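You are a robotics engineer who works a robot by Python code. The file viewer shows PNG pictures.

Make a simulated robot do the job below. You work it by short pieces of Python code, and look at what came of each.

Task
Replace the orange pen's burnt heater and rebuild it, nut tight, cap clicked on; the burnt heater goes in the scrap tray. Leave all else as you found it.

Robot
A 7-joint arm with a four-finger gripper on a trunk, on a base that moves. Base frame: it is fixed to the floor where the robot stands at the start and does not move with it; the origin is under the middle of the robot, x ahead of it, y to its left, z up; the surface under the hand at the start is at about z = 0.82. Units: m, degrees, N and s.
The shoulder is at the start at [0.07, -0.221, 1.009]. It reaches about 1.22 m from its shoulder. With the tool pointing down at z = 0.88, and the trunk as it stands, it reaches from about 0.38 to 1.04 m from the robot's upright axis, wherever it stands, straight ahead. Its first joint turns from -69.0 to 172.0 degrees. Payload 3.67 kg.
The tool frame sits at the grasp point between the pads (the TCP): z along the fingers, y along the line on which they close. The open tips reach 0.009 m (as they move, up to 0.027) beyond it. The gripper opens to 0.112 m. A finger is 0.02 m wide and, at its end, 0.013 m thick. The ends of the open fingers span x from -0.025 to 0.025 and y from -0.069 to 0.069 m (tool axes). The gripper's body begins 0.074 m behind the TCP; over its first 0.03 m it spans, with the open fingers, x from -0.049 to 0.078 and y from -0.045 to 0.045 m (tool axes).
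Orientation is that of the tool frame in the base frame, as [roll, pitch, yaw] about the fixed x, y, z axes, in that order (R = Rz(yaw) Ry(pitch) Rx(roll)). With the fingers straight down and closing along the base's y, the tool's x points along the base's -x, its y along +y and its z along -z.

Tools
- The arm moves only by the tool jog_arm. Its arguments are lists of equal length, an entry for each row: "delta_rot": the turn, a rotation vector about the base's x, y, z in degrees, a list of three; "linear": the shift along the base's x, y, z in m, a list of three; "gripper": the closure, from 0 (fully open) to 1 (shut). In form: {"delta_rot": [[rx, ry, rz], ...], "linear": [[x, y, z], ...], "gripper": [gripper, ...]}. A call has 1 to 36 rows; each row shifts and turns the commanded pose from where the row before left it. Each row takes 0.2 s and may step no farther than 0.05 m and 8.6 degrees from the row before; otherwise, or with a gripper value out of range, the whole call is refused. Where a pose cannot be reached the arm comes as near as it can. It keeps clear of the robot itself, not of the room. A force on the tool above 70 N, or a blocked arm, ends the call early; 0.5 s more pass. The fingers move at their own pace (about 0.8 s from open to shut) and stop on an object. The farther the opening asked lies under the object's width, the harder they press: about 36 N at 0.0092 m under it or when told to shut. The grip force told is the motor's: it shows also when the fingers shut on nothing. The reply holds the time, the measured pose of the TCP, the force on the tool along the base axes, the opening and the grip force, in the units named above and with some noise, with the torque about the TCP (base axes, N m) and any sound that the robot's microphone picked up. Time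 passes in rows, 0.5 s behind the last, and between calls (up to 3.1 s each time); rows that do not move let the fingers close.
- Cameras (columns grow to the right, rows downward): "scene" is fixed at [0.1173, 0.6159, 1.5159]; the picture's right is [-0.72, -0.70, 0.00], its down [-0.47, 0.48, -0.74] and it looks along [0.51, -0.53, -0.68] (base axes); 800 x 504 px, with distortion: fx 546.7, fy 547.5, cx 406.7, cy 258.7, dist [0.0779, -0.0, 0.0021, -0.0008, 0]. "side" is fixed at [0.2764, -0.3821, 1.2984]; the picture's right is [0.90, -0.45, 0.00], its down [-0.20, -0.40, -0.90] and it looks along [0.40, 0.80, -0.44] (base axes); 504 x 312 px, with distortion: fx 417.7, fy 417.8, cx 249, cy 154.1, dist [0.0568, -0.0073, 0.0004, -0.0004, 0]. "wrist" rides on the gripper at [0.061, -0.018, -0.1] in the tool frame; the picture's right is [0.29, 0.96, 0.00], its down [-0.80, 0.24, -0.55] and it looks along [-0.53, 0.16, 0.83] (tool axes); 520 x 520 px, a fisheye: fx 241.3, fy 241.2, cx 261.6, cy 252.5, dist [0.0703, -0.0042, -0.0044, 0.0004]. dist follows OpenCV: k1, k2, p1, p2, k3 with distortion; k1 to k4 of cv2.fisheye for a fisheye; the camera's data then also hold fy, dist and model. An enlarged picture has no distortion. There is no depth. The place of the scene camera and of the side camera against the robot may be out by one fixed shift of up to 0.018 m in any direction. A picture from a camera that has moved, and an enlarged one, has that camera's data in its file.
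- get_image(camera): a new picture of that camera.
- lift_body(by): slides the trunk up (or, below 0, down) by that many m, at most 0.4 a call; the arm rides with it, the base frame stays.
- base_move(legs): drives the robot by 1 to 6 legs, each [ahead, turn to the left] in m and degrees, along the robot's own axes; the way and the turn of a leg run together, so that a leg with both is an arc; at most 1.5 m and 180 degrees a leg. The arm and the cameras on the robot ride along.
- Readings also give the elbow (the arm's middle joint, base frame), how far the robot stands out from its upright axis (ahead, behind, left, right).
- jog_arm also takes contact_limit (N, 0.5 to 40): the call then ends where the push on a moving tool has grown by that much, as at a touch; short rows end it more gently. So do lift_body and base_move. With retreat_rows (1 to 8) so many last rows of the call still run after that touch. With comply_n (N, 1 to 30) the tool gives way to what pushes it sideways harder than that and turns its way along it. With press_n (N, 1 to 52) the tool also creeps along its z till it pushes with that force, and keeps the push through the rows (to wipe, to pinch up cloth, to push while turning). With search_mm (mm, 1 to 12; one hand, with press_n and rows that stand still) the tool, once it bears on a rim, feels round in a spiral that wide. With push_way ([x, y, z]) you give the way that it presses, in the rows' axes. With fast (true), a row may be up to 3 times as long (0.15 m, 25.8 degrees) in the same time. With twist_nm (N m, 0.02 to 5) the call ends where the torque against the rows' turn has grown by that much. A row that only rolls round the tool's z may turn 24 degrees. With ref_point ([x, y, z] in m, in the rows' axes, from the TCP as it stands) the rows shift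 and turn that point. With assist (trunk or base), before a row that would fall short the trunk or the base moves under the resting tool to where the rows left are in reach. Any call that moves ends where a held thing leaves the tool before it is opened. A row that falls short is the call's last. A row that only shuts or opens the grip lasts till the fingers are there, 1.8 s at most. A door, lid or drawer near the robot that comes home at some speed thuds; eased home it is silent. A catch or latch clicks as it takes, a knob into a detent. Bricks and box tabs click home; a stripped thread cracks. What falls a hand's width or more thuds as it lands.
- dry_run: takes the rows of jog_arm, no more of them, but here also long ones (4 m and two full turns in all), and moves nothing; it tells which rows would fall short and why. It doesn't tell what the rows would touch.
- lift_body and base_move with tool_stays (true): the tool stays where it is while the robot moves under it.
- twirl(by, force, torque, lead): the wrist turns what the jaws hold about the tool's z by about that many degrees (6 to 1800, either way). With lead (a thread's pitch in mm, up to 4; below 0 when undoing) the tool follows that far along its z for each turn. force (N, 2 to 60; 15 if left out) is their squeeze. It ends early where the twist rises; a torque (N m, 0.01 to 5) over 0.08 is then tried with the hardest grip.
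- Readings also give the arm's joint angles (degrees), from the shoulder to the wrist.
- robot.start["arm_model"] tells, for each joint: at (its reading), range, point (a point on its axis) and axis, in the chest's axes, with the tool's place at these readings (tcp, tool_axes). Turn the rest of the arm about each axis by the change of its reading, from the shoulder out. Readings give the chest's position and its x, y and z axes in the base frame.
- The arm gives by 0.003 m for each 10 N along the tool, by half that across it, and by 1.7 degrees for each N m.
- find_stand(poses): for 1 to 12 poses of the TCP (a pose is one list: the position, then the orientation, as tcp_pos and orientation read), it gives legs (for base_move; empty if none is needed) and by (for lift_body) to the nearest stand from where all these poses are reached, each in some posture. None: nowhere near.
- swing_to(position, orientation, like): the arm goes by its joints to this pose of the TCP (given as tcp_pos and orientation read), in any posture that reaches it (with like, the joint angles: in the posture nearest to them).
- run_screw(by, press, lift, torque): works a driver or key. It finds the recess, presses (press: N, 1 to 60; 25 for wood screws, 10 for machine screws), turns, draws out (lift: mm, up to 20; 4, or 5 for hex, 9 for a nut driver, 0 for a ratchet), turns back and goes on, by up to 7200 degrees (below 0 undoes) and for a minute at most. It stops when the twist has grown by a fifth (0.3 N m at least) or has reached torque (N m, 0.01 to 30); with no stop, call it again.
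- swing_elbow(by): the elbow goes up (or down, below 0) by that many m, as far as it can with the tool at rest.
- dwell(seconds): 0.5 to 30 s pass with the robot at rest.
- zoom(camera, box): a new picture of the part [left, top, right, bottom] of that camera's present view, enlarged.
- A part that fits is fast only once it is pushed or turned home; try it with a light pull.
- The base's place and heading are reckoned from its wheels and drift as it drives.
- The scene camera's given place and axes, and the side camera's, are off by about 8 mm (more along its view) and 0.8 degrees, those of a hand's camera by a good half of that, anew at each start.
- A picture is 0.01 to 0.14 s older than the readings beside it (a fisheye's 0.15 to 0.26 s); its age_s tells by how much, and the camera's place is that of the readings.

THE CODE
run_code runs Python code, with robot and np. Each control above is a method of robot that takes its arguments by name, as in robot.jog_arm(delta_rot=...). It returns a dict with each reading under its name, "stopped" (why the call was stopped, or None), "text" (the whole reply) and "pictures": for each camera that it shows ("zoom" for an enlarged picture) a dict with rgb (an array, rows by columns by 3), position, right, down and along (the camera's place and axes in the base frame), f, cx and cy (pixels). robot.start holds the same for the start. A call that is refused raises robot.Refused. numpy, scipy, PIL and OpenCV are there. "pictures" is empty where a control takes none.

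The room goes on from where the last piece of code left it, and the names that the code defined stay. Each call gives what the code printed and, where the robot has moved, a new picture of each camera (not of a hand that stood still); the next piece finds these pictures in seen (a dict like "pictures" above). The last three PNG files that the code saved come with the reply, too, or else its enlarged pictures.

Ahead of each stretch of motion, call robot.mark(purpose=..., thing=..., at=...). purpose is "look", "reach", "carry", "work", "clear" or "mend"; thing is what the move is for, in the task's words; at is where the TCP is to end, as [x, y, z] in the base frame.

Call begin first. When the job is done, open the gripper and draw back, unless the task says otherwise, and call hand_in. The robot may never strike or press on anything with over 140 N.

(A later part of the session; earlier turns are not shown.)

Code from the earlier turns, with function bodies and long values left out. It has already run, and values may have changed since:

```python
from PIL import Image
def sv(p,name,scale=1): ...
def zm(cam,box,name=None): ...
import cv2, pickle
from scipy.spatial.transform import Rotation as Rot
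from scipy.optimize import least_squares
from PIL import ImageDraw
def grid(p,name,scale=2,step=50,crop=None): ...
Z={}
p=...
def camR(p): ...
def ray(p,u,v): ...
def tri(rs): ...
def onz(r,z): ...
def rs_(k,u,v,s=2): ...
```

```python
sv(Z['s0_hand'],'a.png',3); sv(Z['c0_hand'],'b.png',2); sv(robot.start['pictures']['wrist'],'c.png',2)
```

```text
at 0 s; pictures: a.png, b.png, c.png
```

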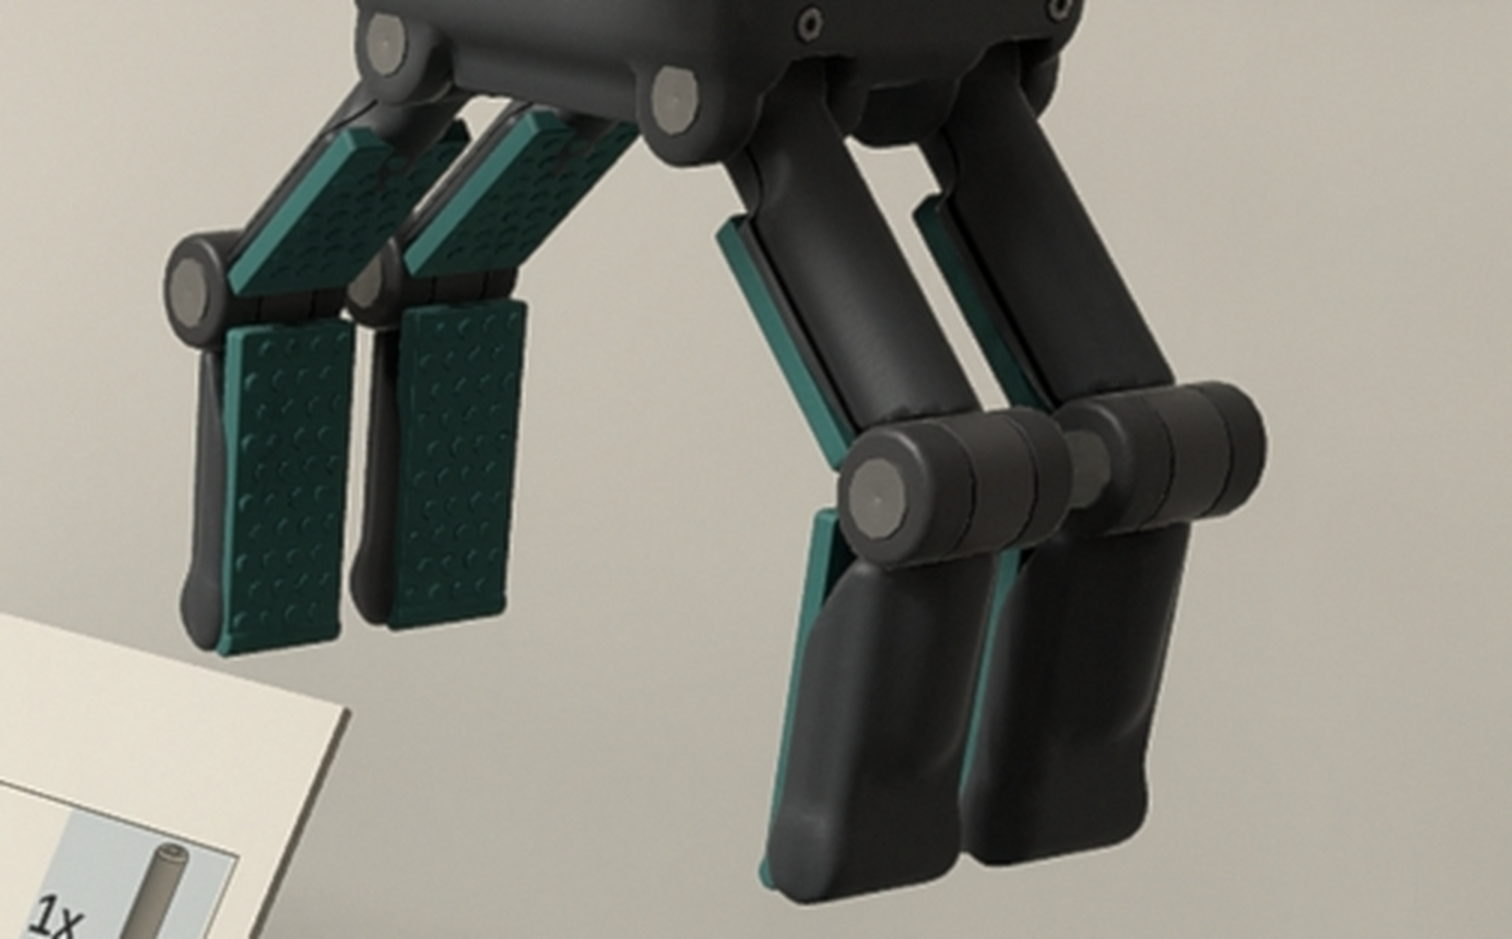

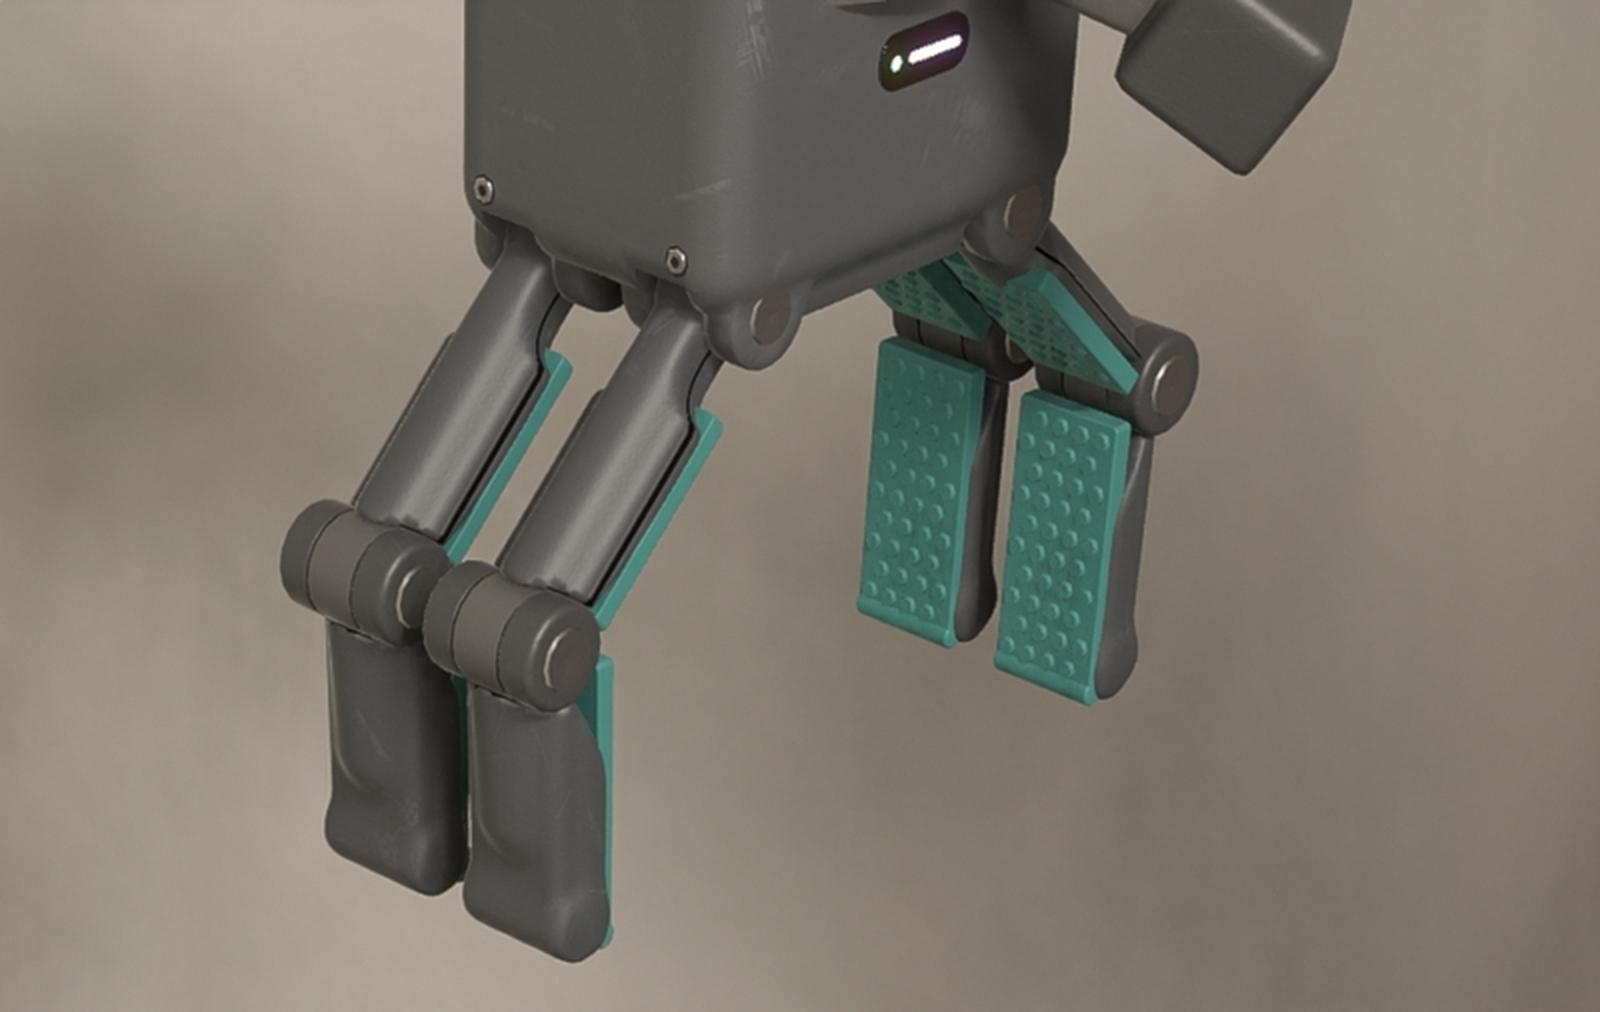

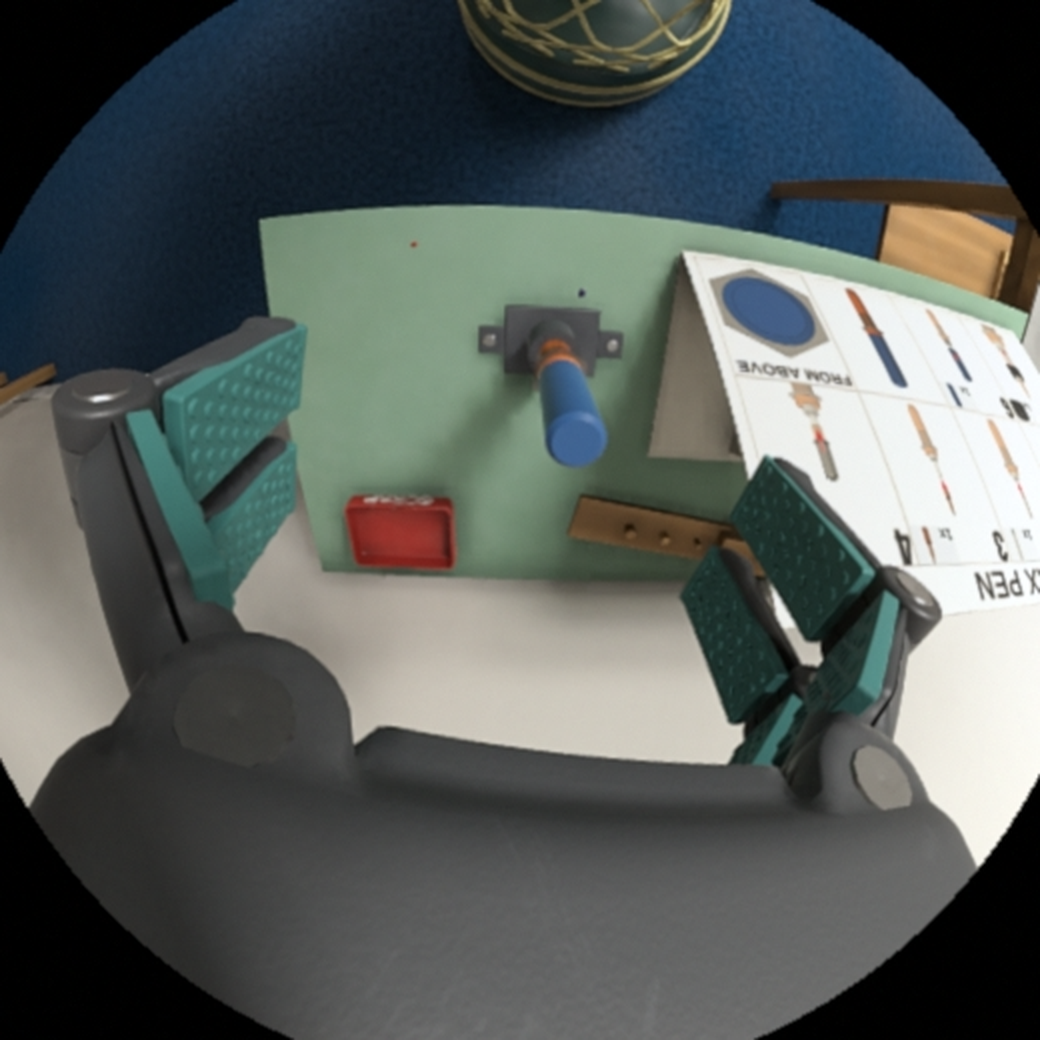

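```python
Z['w0_fl']=zm('wrist',[70,150,190,300]); Z['w0_fr']=zm('wrist',[330,215,450,370]); Z['w0_tab']=zm('wrist',[120,90,360,300])
for k in ['w0_fl','w0_fr','w0_tab']: print({a:b for a,b in Z[k].items() if a!='rgb'})
sv(Z['w0_fl'],'a.png',2); sv(Z['w0_fr'],'b.png',2); sv(Z['w0_tab'],'c.png',2)
```

```text
{'position': array([0.5742, 0.0121, 1.2381]), 'right': array([-0.2888,  0.9574,  0.0008]), 'down': array([0.7978, 0.2402, 0.5529]), 'along': array([ 0.5292,  0.1603, -0.8332]), 'f': 659.9, 'cx': 697.9, 'cy': 360.9, 'age_s': 0.208}
{'position': array([0.5742, 0.0121, 1.2381]), 'right': array([-0.2888,  0.9574,  0.0008]), 'down': array([0.7978, 0.2402, 0.5529]), 'along': array([ 0.5292,  0.1603, -0.8332]), 'f': 631.1, 'cx': -153.7, 'cy': 118.6, 'age_s': 0.208}
{'position': array([0.5742, 0.0121, 1.2381]), 'right': array([-0.2888,  0.9574,  0.0008]), 'down': array([0.7978, 0.2402, 0.5529]), 'along': array([ 0.5292,  0.1603, -0.8332]), 'f': 418.5, 'cx': 314.5, 'cy': 394.5, 'age_s': 0.208}
at 0 s; pictures: a.png, b.png, c.png
```

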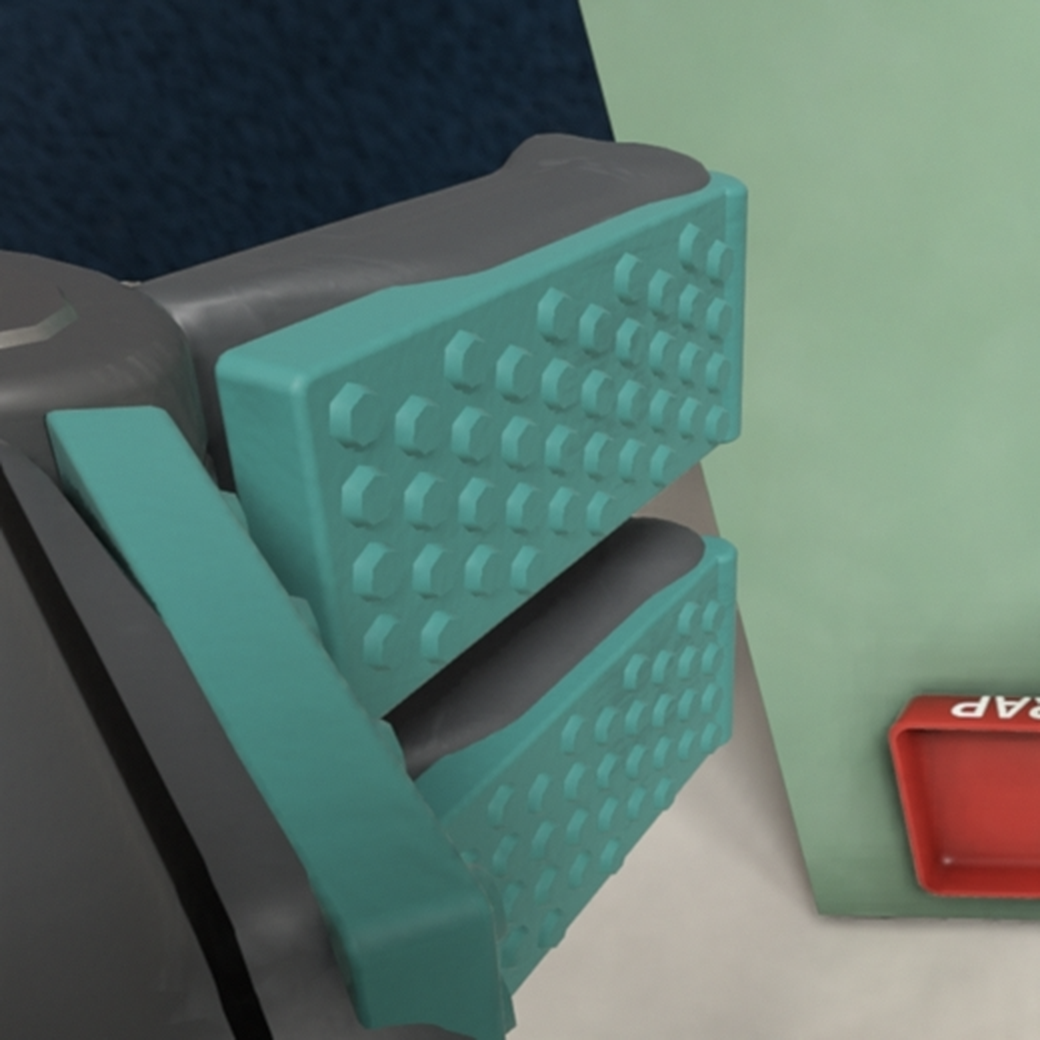

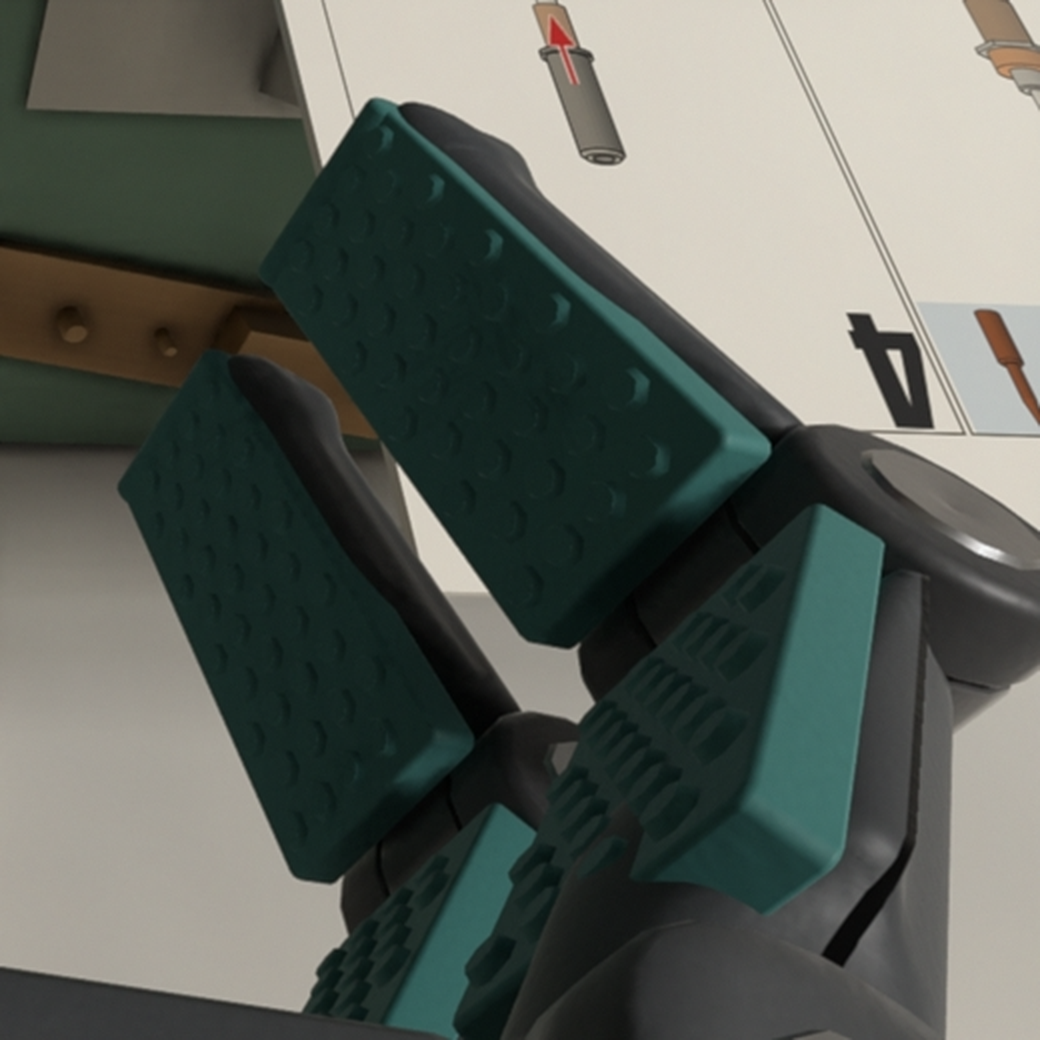

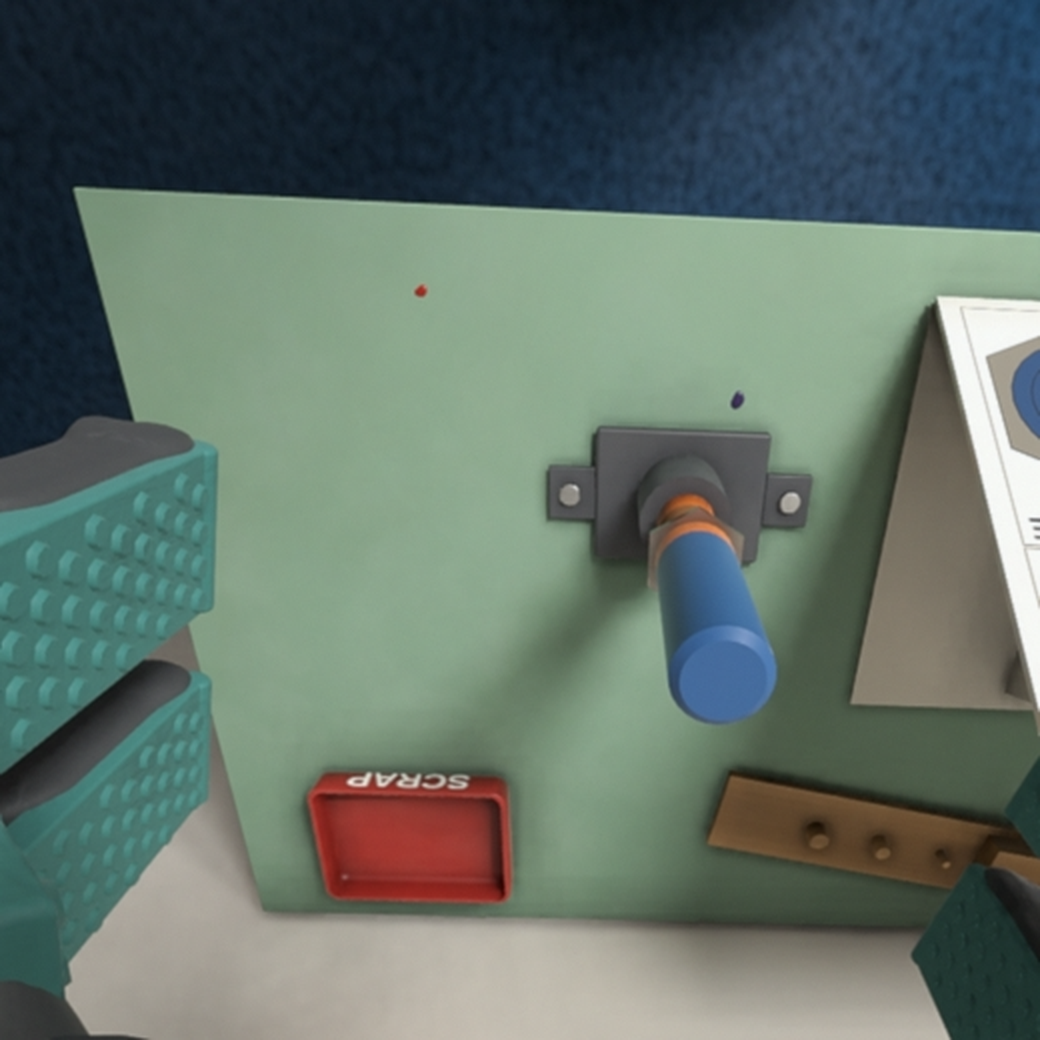

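```python
r=robot.get_image(camera='wrist'); print(r.keys(), r['text']); print({a:b for a,b in r['pictures']['wrist'].items() if a!='rgb'})
def Rof(o): return Rot.from_euler('xyz',o,degrees=True).as_matrix()
def orth(M):
    U,_,Vt=np.linalg.svd(M); return U@Vt
R0=np.array(robot.start['chest axes']).T@np.array(robot.start['arm_model']['tool_axes']).T
print(R0)
pw=robot.start['pictures']['wrist']
print(orth(R0).T@camR(pw), Rof(robot.start['orientation']).T@camR(pw))
print(robot.start['tcp_pos'],robot.start['orientation'],repr(pw['position'][0]))
```

```text
dict_keys(['stopped', 'text', 'taken', 'pictures']) taken
{'position': array([0.5742, 0.0121, 1.2381]), 'right': array([-0.2888,  0.9574,  0.0008]), 'down': array([0.7978, 0.2402, 0.5529]), 'along': array([ 0.5292,  0.1603, -0.8332]), 'f': 241.3, 'cx': 261.6, 'cy': 252.5, 'fy': 241.2, 'dist': array([ 0.0703, -0.0042, -0.0044,  0.0004]), 'model': 'fisheye', 'age_s': 0.208}
[[-1.     -0.0005  0.0001]
 [-0.0005  1.      0.0002]
 [-0.0001  0.0002 -1.    ]]
[[ 0.2883 -0.798  -0.5292]
 [ 0.9575  0.2399  0.1599]
 [-0.0006 -0.5528  0.8333]] [[ 0.2888 -0.7978 -0.5292]
 [ 0.9574  0.2402  0.1603]
 [-0.0008 -0.5529  0.8332]]
[0.6345, 0.0299, 1.1382] [-180.0, 0.0, -180.0] np.float64(0.5742)
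at 0 s; pictures: none, as the robot has not moved
```

```python
MOUNTS=[]
def addmount(r,p=None):
    p=p or r['pictures']['wrist']; R=Rof(r['orientation'])
    MOUNTS.append((R.T@(np.array(p['position'])-np.array(r['tcp_pos'])),R.T@orth(camR(p))))
addmount(robot.start)
def mount(): return np.mean([m[0] for m in MOUNTS],0),orth(np.mean([m[1] for m in MOUNTS],0))
def toolpose(pw):
    t,Rm=mount(); R=orth(camR(pw))@Rm.T; return np.array(pw['position'])-R@t,R
ST={'0':robot.start['pictures']['wrist']}   # station -> wrist picture
OBS=[]  # (pic key, point name, u, v, sigma px)
def ob(k,d,s=2,sig=1.0):
    for n,(u,v) in d.items():
        OBS[:]=[o for o in OBS if not(o[0]==k and o[1]==n)]
        OBS.append((k,n,u/s-0.5,v/s-0.5,sig))
ob('w0_fl',{'T:lip,a,-':(742,186),'T:lip,b,-':(736,438),'T:lip,-b,-':(733,548),'T:lip,-a,-':(727,741),'T:top,a,-':(299,383)},sig=2)
ob('w0_fr',{'T:lip,a,+':(373,103),'T:lip,b,+':(262,272),'T:lip,-b,+':(208,354),'T:lip,-a,+':(121,490),'T:top,a,+':(727,438),'T:top,b,+':(528,636),'T:top,-b,+':(437,730),'T:top,-a,+':(295,875)},sig=2)
ob('s0_hand',{'T:lip,a,+':(225,654),'T:lip,b,+':(338,637),'T:lip,-b,+':(393,627),'T:lip,-a,+':(504,611),'T:top,a,+':(240,334),'T:top,b,+':(352,322),'T:top,-b,+':(415,312),'T:top,-a,+':(526,303),'T:lip,a,-':(764,880),'T:top,a,-':(817,513),'T:kn,+':(187,291),'T:kn,-':(877,499),'T:bp,+':(385,45),'T:bp,-':(674,100)},s=3)
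ob('c0_hand',{'T:lip,a,-':(1089,700),'T:lip,b,-':(997,660),'T:lip,-b,-':(948,642),'T:lip,-a,-':(860,605),'T:top,a,-':(1117,428),'T:top,b,-':(1024,396),'T:top,-b,-':(972,373),'T:top,-a,-':(881,342),'T:lip,a,+':(611,940),'T:top,a,+':(611,660),'T:kn,+':(567,657),'T:kn,-':(1173,386),'T:bp,+':(771,318),'T:bp,-':(1024,214)})
ob('w0_pen',{'captop':(617,850),'boltR':(171,311),'boltL':(811,335),'purple':(659,36),'hexF':(547,347),'hexFR':(406,419),'hexFL':(677,436),'hexBR':(399,575)})
ob('c0_pen',{'captop':(771,94),'boltR':(874,683),'purple':(874,940),'red':(1270,668),'tabNR':(1586,433),'tabFR':(417,51)})
ob('s0_top',{'captop':(536,103),'peg3':(354,412),'blkT':(198,362),'blkB':(194,441)})
ob('s0_base',{'boltR':(793,492),'boltL':(225,147),'purple':(177,393)})
ob('w0_tab',{'red':(421,291),'tabNR':(75,187),'sheetB':(937,297)})
ob('w0_tray',{'tabFR':(92,749)})
ob('w0_rack',{'rackNR':(115,276),'rackFR':(45,484),'peg1':(383,477),'peg3':(770,548),'blkT':(932,506),'blkB':(903,456),'foot':(479,57)})
ob('s0_rack',{'rackNR':(692,560),'rackFR':(830,507),'peg1':(604,390),'foot':(383,544),'hexF':(411,565),'hexFR':(513,582),'hexBR':(574,541),'hexFL':(376,513)})
ob('s0_pen',{'sheetB':(131,470)})
TP0=dict(a=.025,b=.005,w=.0555,zt=.009,a2=.025,b2=.005,w2=.056,zp=-.036,xk=.027,yk=.065,zk=-.045,xb=.033,yb=.03,zb=-.085)
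TPS=dict(a=.0007,b=.001,w=.0005,zt=.0007,a2=.001,b2=.001,w2=.001)
def tpoint(n,T):
    f=n[2:].split(',');s=1 if f[-1]=='+' else -1
    if f[0] in('lip','top'):
        sx=-1 if f[1][0]=='-' else 1
        return np.array([sx*T[f[1][-1]],s*T['w'],T['zt']]) if f[0]=='lip' else np.array([sx*T[f[1][-1]+'2'],s*T['w2'],T['zp']])
    if f[0]=='kn': return np.array([T['xk'],s*T['yk'],T['zk']])
    return np.array([T['xb'],s*T['yb'],T['zb']])
CAL={c:np.zeros(6) for c in 'wsc'}; PTS={}; TP=dict(TP0); EXTRA=[]
def corr(p,c,cal=None):
    x=(cal or CAL)[c]; R=orth(camR(p))
    return np.array(p['position'])+R@x[3:],R@Rot.from_rotvec(x[:3]).as_matrix()
def cray(k,u,v,s=2):
    p=Z[k]; o,R=corr(p,k[0]); d=R@np.array([(u/s-0.5-p['cx'])/p['f'],(v/s-0.5-p['cy'])/p['f'],1]); return o,d/np.linalg.norm(d)
def cproj(k,X,s=2):
    p=Z[k]; o,R=corr(p,k[0]); q=(np.asarray(X)-o)@R
    return (np.stack([p['f']*q[...,0]/q[...,2]+p['cx'],p['f']*q[...,1]/q[...,2]+p['cy']],-1)+0.5)*s
def stn(k): return k[1:].split('_')[0]
def BA(verbose=True):
    names=sorted({o[1] for o in OBS if not o[1].startswith('T:')})
    names=[n for n in names if len({(o[0][0],stn(o[0]) if o[0][0]=='w' else '') for o in OBS if o[1]==n})>1]
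    for n in names:
        if n not in PTS: PTS[n]=tri([cray(o[0],o[2]+.5,o[3]+.5,1) for o in OBS if o[1]==n])[0]
    obs=[o for o in OBS if o[1] in names or o[1].startswith('T:')]
    tk=list(TP0); tps={s:toolpose(p) for s,p in ST.items()}
    def unpack(x): return {c:x[6*i:6*i+6] for i,c in enumerate('wsc')},dict(zip(tk,x[18:18+len(tk)])),dict(zip(names,x[18+len(tk):].reshape(-1,3)))
    def res(x):
        cal,T,P=unpack(x); out=[]; cache={}
        for k,n,u,v,sg in obs:
            p=Z[k]
            if k not in cache: cache[k]=corr(p,k[0],cal)
            o,R=cache[k]
            if n.startswith('T:'): t,Rt=tps[stn(k)]; X=t+Rt@tpoint(n,T)
            else: X=P[n]
            q=R.T@(X-o); out+=[(p['f']*q[0]/q[2]+p['cx']-u)/sg,(p['f']*q[1]/q[2]+p['cy']-v)/sg]
        for c,(sr,st) in dict(w=(.01,.005),s=(.02,.015),c=(.02,.015)).items(): out+=list(cal[c][:3]/sr)+list(cal[c][3:]/st)
        for k in tk: out.append((T[k]-TP0[k])/TPS.get(k,.02))
        for f in EXTRA: out+=list(f(P))
        return np.array(out)
    x0=np.concatenate([CAL['w'],CAL['s'],CAL['c'],[TP[k] for k in tk]]+[PTS[n] for n in names])
    s=least_squares(res,x0,loss='soft_l1',f_scale=1.5,x_scale=0.001)
    cal,T,P=unpack(s.x); CAL.update(cal);TP.update(T);PTS.update(P)
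    sd=np.sqrt(np.diag(np.linalg.inv(s.jac.T@s.jac))); cs,Ts,Ps=unpack(sd)
    r=res(s.x)
    if verbose:
        for c in 'wsc': print(c,np.degrees(cal[c][:3]).round(2),(cal[c][3:]*1000).round(1),'sd',np.degrees(cs[c][:3]).round(2),(cs[c][3:]*1000).round(1))
        print({k:round(float(v)*1000,1) for k,v in T.items()})
        for n in names: print(n,P[n],(Ps[n]*1000).round(1))
        print('rms',np.sqrt(np.mean(r[:2*len(obs)]**2)),[(o[0],o[1],r[2*i:2*i+2].round(1).tolist()) for i,o in enumerate(obs) if np.abs(r[2*i:2*i+2]).max()>2])
EXTRA[:]=[lambda P:[(P['red'][2]-P['purple'][2])/.0005,(P['tabNR'][2]-P['tabFR'][2])/.0005,(P['tabNR'][2]-P['red'][2]+.0005)/.001,(P['boltR'][2]-P['boltL'][2])/.0002,(P['rackNR'][2]-P['blkB'][2])/.0005,(P['rackNR'][2]-P['rackFR'][2])/.0005,*((P['captop']-(P['boltR']+P['boltL'])/2)[:2]/.0005)]]
BA()
```

```text
w [0.56 0.33 0.53] [-1.1 -1.1  9.4] sd [0.12 0.11 0.07] [0.2 0.5 1.2]
s [-0.53 -0.08  0.51] [ 5.1  5.9 25.3] sd [0.11 0.1  0.11] [1.6 1.6 5. ]
c [-0.95 -0.13 -0.36] [-4.4  2.6 20.4] sd [0.11 0.12 0.09] [1.7 2.8 7.9]
{'a': 24.6, 'b': 5.1, 'w': 56.0, 'zt': 8.8, 'a2': 24.4, 'b2': 5.4, 'w2': 57.4, 'zp': -34.8, 'xk': 26.0, 'yk': 68.0, 'zk': -39.1, 'xb': 25.9, 'yb': 27.6, 'zb': -76.0}
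blkB [0.7978 0.3043 0.8302] [2.1 3.1 3.4]
blkT [0.7965 0.3025 0.8482] [2.2 3.2 3.4]
boltL [0.6525 0.1164 0.8306] [0.7 1.  3.1]
boltR [0.6778 0.017  0.8306] [0.8 0.5 3.1]
captop [0.665  0.0664 1.0251] [0.5 0.5 1.3]
foot [0.7432 0.1907 0.8245] [1.5 1.9 3.4]
hexBR [0.6783 0.0524 0.9245] [0.8 0.5 2.2]
hexF [0.6458 0.0616 0.9233] [0.6 0.5 2.2]
hexFL [0.6518 0.0811 0.9226] [0.6 0.7 2.3]
hexFR [0.6592 0.0474 0.9236] [0.6 0.5 2.2]
peg1 [0.8228 0.2033 0.8417] [2.4 2.2 3.4]
peg3 [0.8175 0.2821 0.8422] [2.4 3.  3.5]
purple [0.6188 0.0786 0.8244] [0.7 0.7 3.1]
rackFR [0.85   0.1461 0.83  ] [2.5 1.5 3.4]
rackNR [0.8013 0.1425 0.8301] [2.  1.5 3.4]
red [ 0.6171 -0.0622  0.8244] [0.9 1.2 3.2]
sheetB [0.5584 0.143  0.8285] [1.2 1.7 3.4]
tabFR [ 0.9828 -0.1058  0.8239] [3.8 1.7 3.3]
tabNR [ 0.6208 -0.1974  0.8239] [0.9 2.4 3.3]
rms 0.4395622369999078 []
at 0 s; pictures: none, as the robot has not moved
```

```python
def onaxis(r,xy):
    o,d=r; t=((np.array(xy[:2])-o[:2])@d[:2])/(d[:2]@d[:2]); return o+t*d
zb=PTS['blkT'][2]
hb=onz(cray('s0_top',94,222),zb); print('heater base',hb,'top',onaxis(cray('s0_top',104,50),hb), 'hole',onz(cray('s0_top',222,299),zb))
print('heater dia',np.linalg.norm(onaxis(cray('s0_top',81,140),hb)-onaxis(cray('s0_top',118,142),hb)))
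print('hole dia',np.linalg.norm(onz(cray('s0_top',200,299),zb)-onz(cray('s0_top',244,299),zb)))
print('peg2',onz(cray('w0_rack',578,511),PTS['peg1'][2]))
for n,(a,b) in dict(p1=((352,478),(411,466)),p2=((549,510),(603,497)),p3=((750,540),(781,531))).items(): print(n,np.linalg.norm(onz(cray('w0_rack',*a),.84)-onz(cray('w0_rack',*b),.84)))
pen=PTS['captop']
print('cap dia',np.linalg.norm(onaxis(cray('c0_pen',701,110),pen)-onaxis(cray('c0_pen',842,110),pen)),'cap bottom',onaxis(cray('c0_pen',706,459),pen))
print('tray',[onz(cray('w0_tray',*q),.845) for q in [(235,380),(840,398),(845,722),(298,712)]])
print('wall',[onz(cray('w0_tab',*q),.824) for q in [(263,910),(930,927)]])
Z['c0_sheet']=zm('scene',[60,110,440,504]); sv(Z['c0_sheet'],'a.png',2)
Z['s0_sheet']=zm('side',[130,30,340,250]); sv(Z['s0_sheet'],'b.png',3)
```

```text
heater base [0.8127 0.3605 0.8482] top [0.8126 0.3606 0.885 ] hole [0.8154 0.3216 0.8482]
heater dia 0.007108939331271839
hole dia 0.008312966547345165
peg2 [0.8201 0.2425 0.8417]
p1 0.011243609566202066
p2 0.010349089282966325
p3 0.005986651191393975
cap dia 0.02916973227209986 cap bottom [0.675  0.0766 0.9317]
tray [array([ 0.8664, -0.0802,  0.845 ]), array([0.8404, 0.0237, 0.845 ]), array([0.9145, 0.0404, 0.845 ]), array([ 0.9412, -0.062 ,  0.845 ])]
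wall [array([ 0.9815, -0.1062,  0.824 ]), array([0.8777, 0.309 , 0.824 ])]
at 0 s; pictures: a.png, b.png
```

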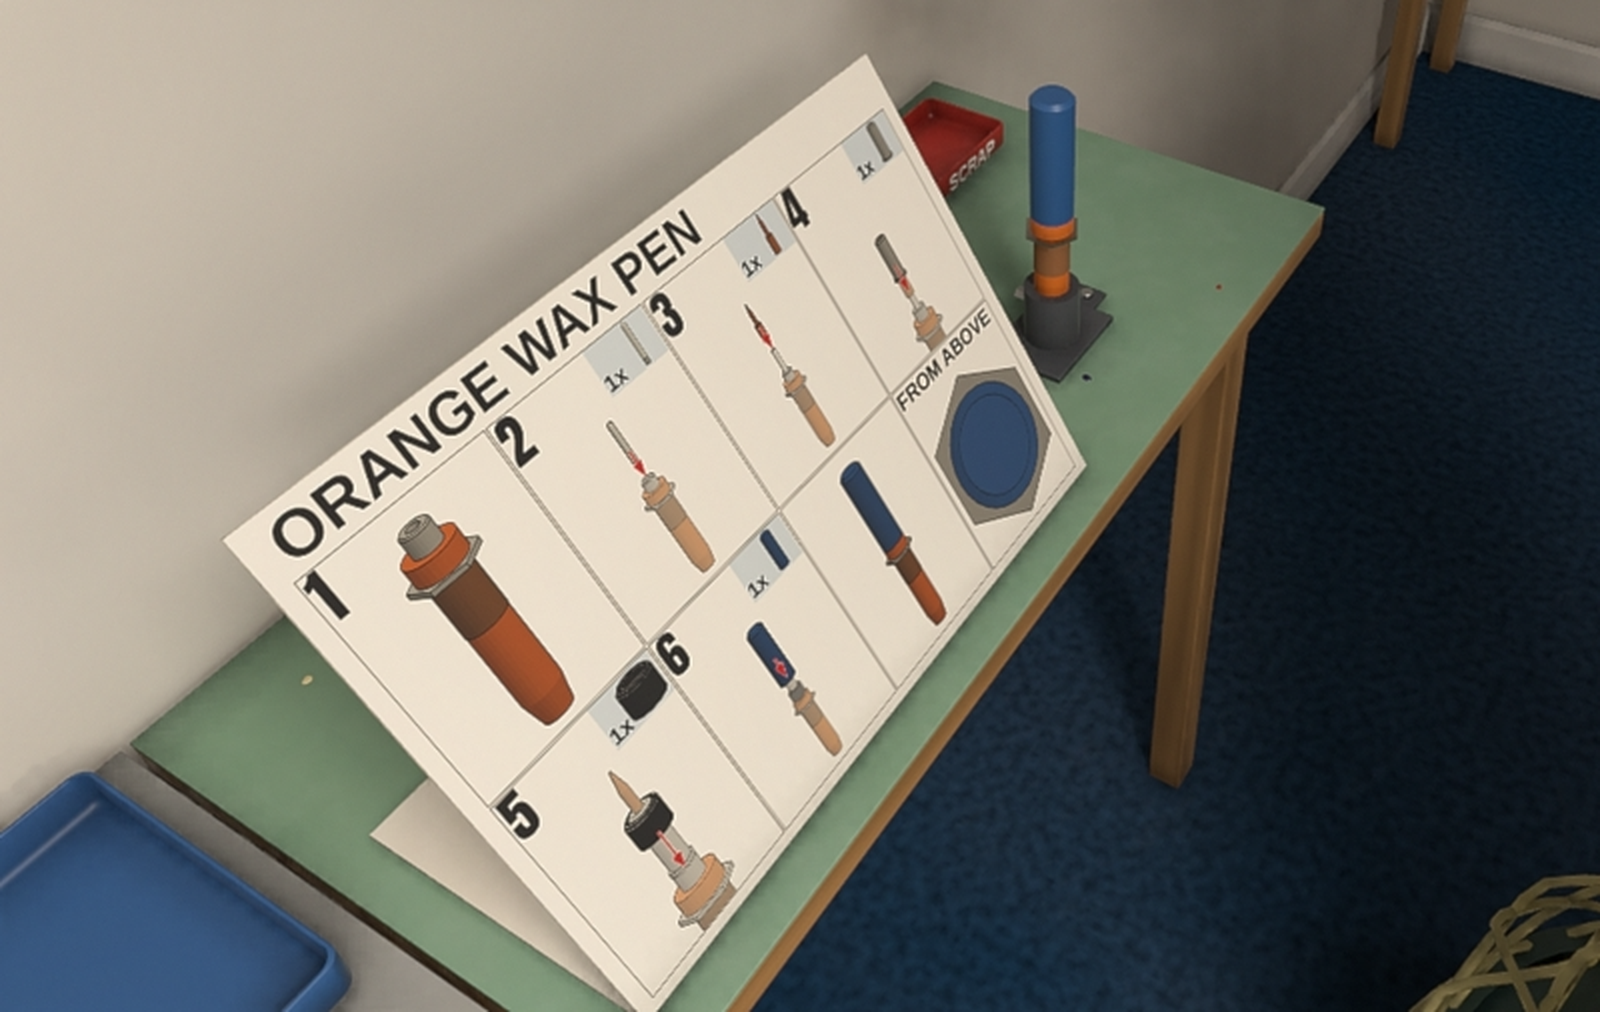

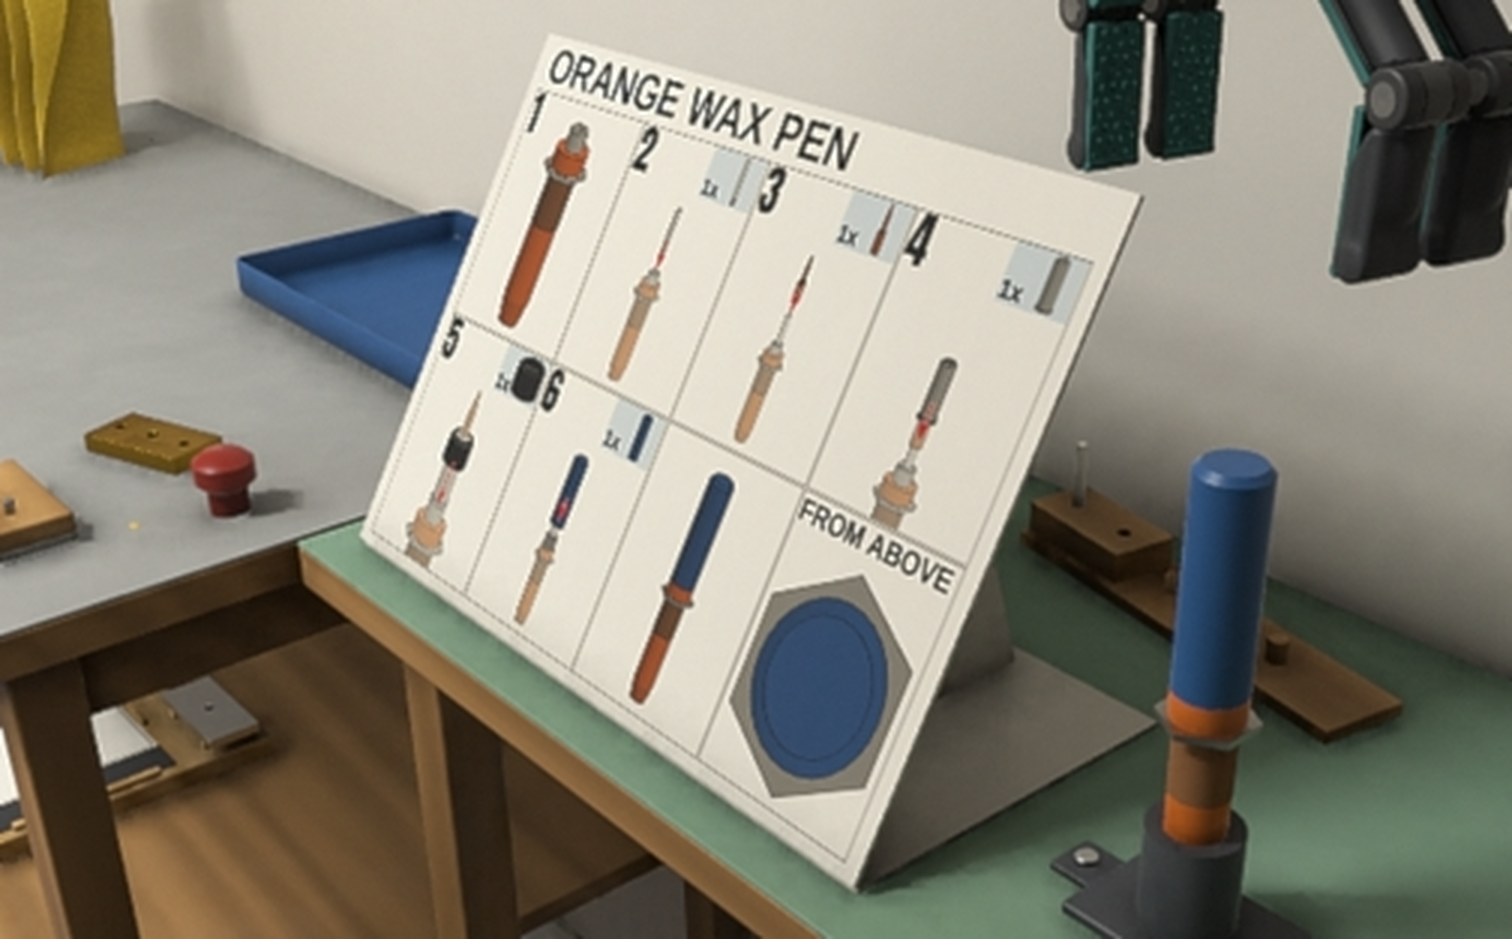

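```python
ob('c0_sheet',{'shTR':(865,55),'shTL':(222,541),'sheetB':(1086,466)})
ob('s0_sheet',{'shTR':(1140,194),'shTL':(549,34)},s=3)
BA()
print(robot.find_stand(poses=[[.8127,.3605,.895,180,0,180],[.8127,.3605,.895,180,0,-90],[.89,-.02,.87,180,0,180],[.665,.066,.96,180,0,180]])['text'])
```

```text
w [0.56 0.34 0.53] [-1.1 -1.1  9.4] sd [0.12 0.11 0.07] [0.2 0.5 1.2]
s [-0.53 -0.08  0.5 ] [ 5.2  5.8 25.3] sd [0.11 0.1  0.11] [1.6 1.6 5. ]
c [-0.95 -0.13 -0.36] [-4.4  2.6 20.3] sd [0.11 0.12 0.08] [1.7 2.7 7.8]
{'a': 24.6, 'b': 5.1, 'w': 56.0, 'zt': 8.8, 'a2': 24.4, 'b2': 5.4, 'w2': 57.4, 'zp': -34.8, 'xk': 26.0, 'yk': 68.0, 'zk': -39.1, 'xb': 25.9, 'yb': 27.6, 'zb': -76.0}
blkB [0.7978 0.3044 0.8302] [2.1 3.1 3.4]
blkT [0.7965 0.3025 0.8481] [2.2 3.2 3.4]
boltL [0.6525 0.1164 0.8306] [0.7 1.  3.1]
boltR [0.6778 0.017  0.8306] [0.8 0.5 3.1]
captop [0.665  0.0664 1.0251] [0.5 0.5 1.3]
foot [0.7432 0.1908 0.8244] [1.5 1.9 3.4]
hexBR [0.6783 0.0524 0.9244] [0.7 0.5 2.2]
hexF [0.6458 0.0616 0.9232] [0.6 0.5 2.2]
hexFL [0.6518 0.0811 0.9226] [0.6 0.7 2.3]
hexFR [0.6592 0.0474 0.9235] [0.6 0.5 2.2]
peg1 [0.8228 0.2033 0.8417] [2.3 2.1 3.4]
peg3 [0.8176 0.2822 0.8421] [2.4 3.  3.4]
purple [0.6188 0.0786 0.8244] [0.7 0.7 3.1]
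rackFR [0.85   0.1461 0.8299] [2.5 1.5 3.3]
rackNR [0.8013 0.1426 0.8301] [2.  1.5 3.3]
red [ 0.6171 -0.0622  0.8244] [0.9 1.2 3.1]
shTL [0.6006 0.5803 1.0851] [1.6 5.3 1.7]
shTR [0.7015 0.1797 1.0853] [1.3 1.8 1.3]
sheetB [0.5584 0.1429 0.8286] [1.1 1.4 3.2]
tabFR [ 0.9829 -0.1058  0.8238] [3.8 1.7 3.3]
tabNR [ 0.6208 -0.1974  0.8239] [0.9 2.4 3.3]
rms 0.4275039128206994 []
legs: [[0.0, 26.6], [0.1677, 0.0], [0.0, -26.6]]
by: 0.0
at 0 s; pictures: scene, wrist, side
```

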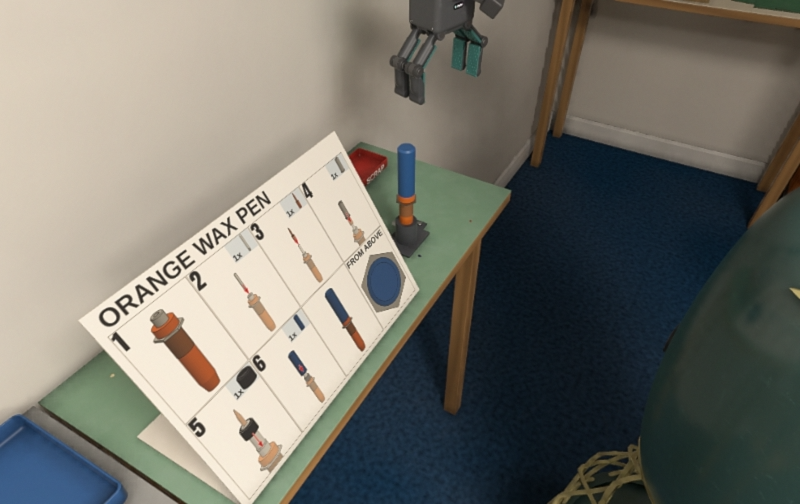

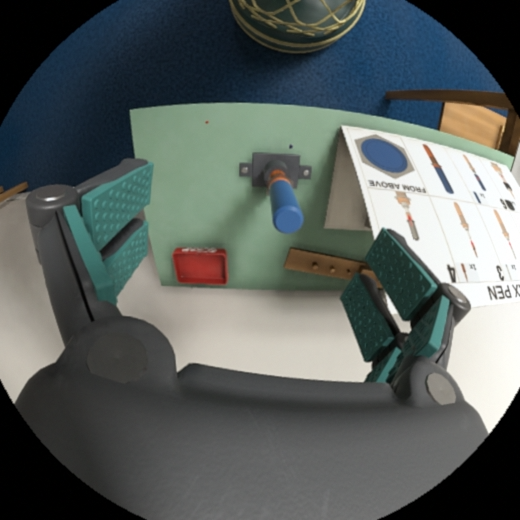

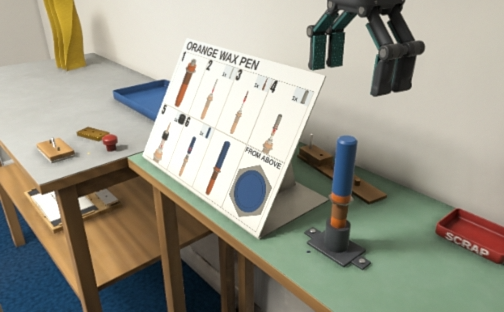

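```python
nrm=np.array([np.cos(np.radians(14.15)),np.sin(np.radians(14.15)),0])
Z['c0_wall']=zm('scene',[470,110,600,210]); sv(Z['c0_wall'],'a.png',2)
p0=np.array(robot.start['tcp_pos'])
for up in (0,.15,.25,.33):
  for z in (.89,1.0):
    r=robot.dry_run(delta_rot=[[0,0,14],[0,0,0]],linear=[(np.array([.81,.08,1.05-up])-p0).tolist(),[-.012,.277,z-1.05]],gripper=[.5,.5]); print(up,z,r['text'])
```

```text
0 0.89 every row is in reach
0 1.0 every row is in reach
0.15 0.89 every row is in reach
0.15 1.0 every row is in reach
0.25 0.89 every row is in reach
0.25 1.0 every row is in reach
0.33 0.89 every row is in reach
0.33 1.0 every row is in reach
at 0 s; pictures: scene, wrist, side, a.png
```

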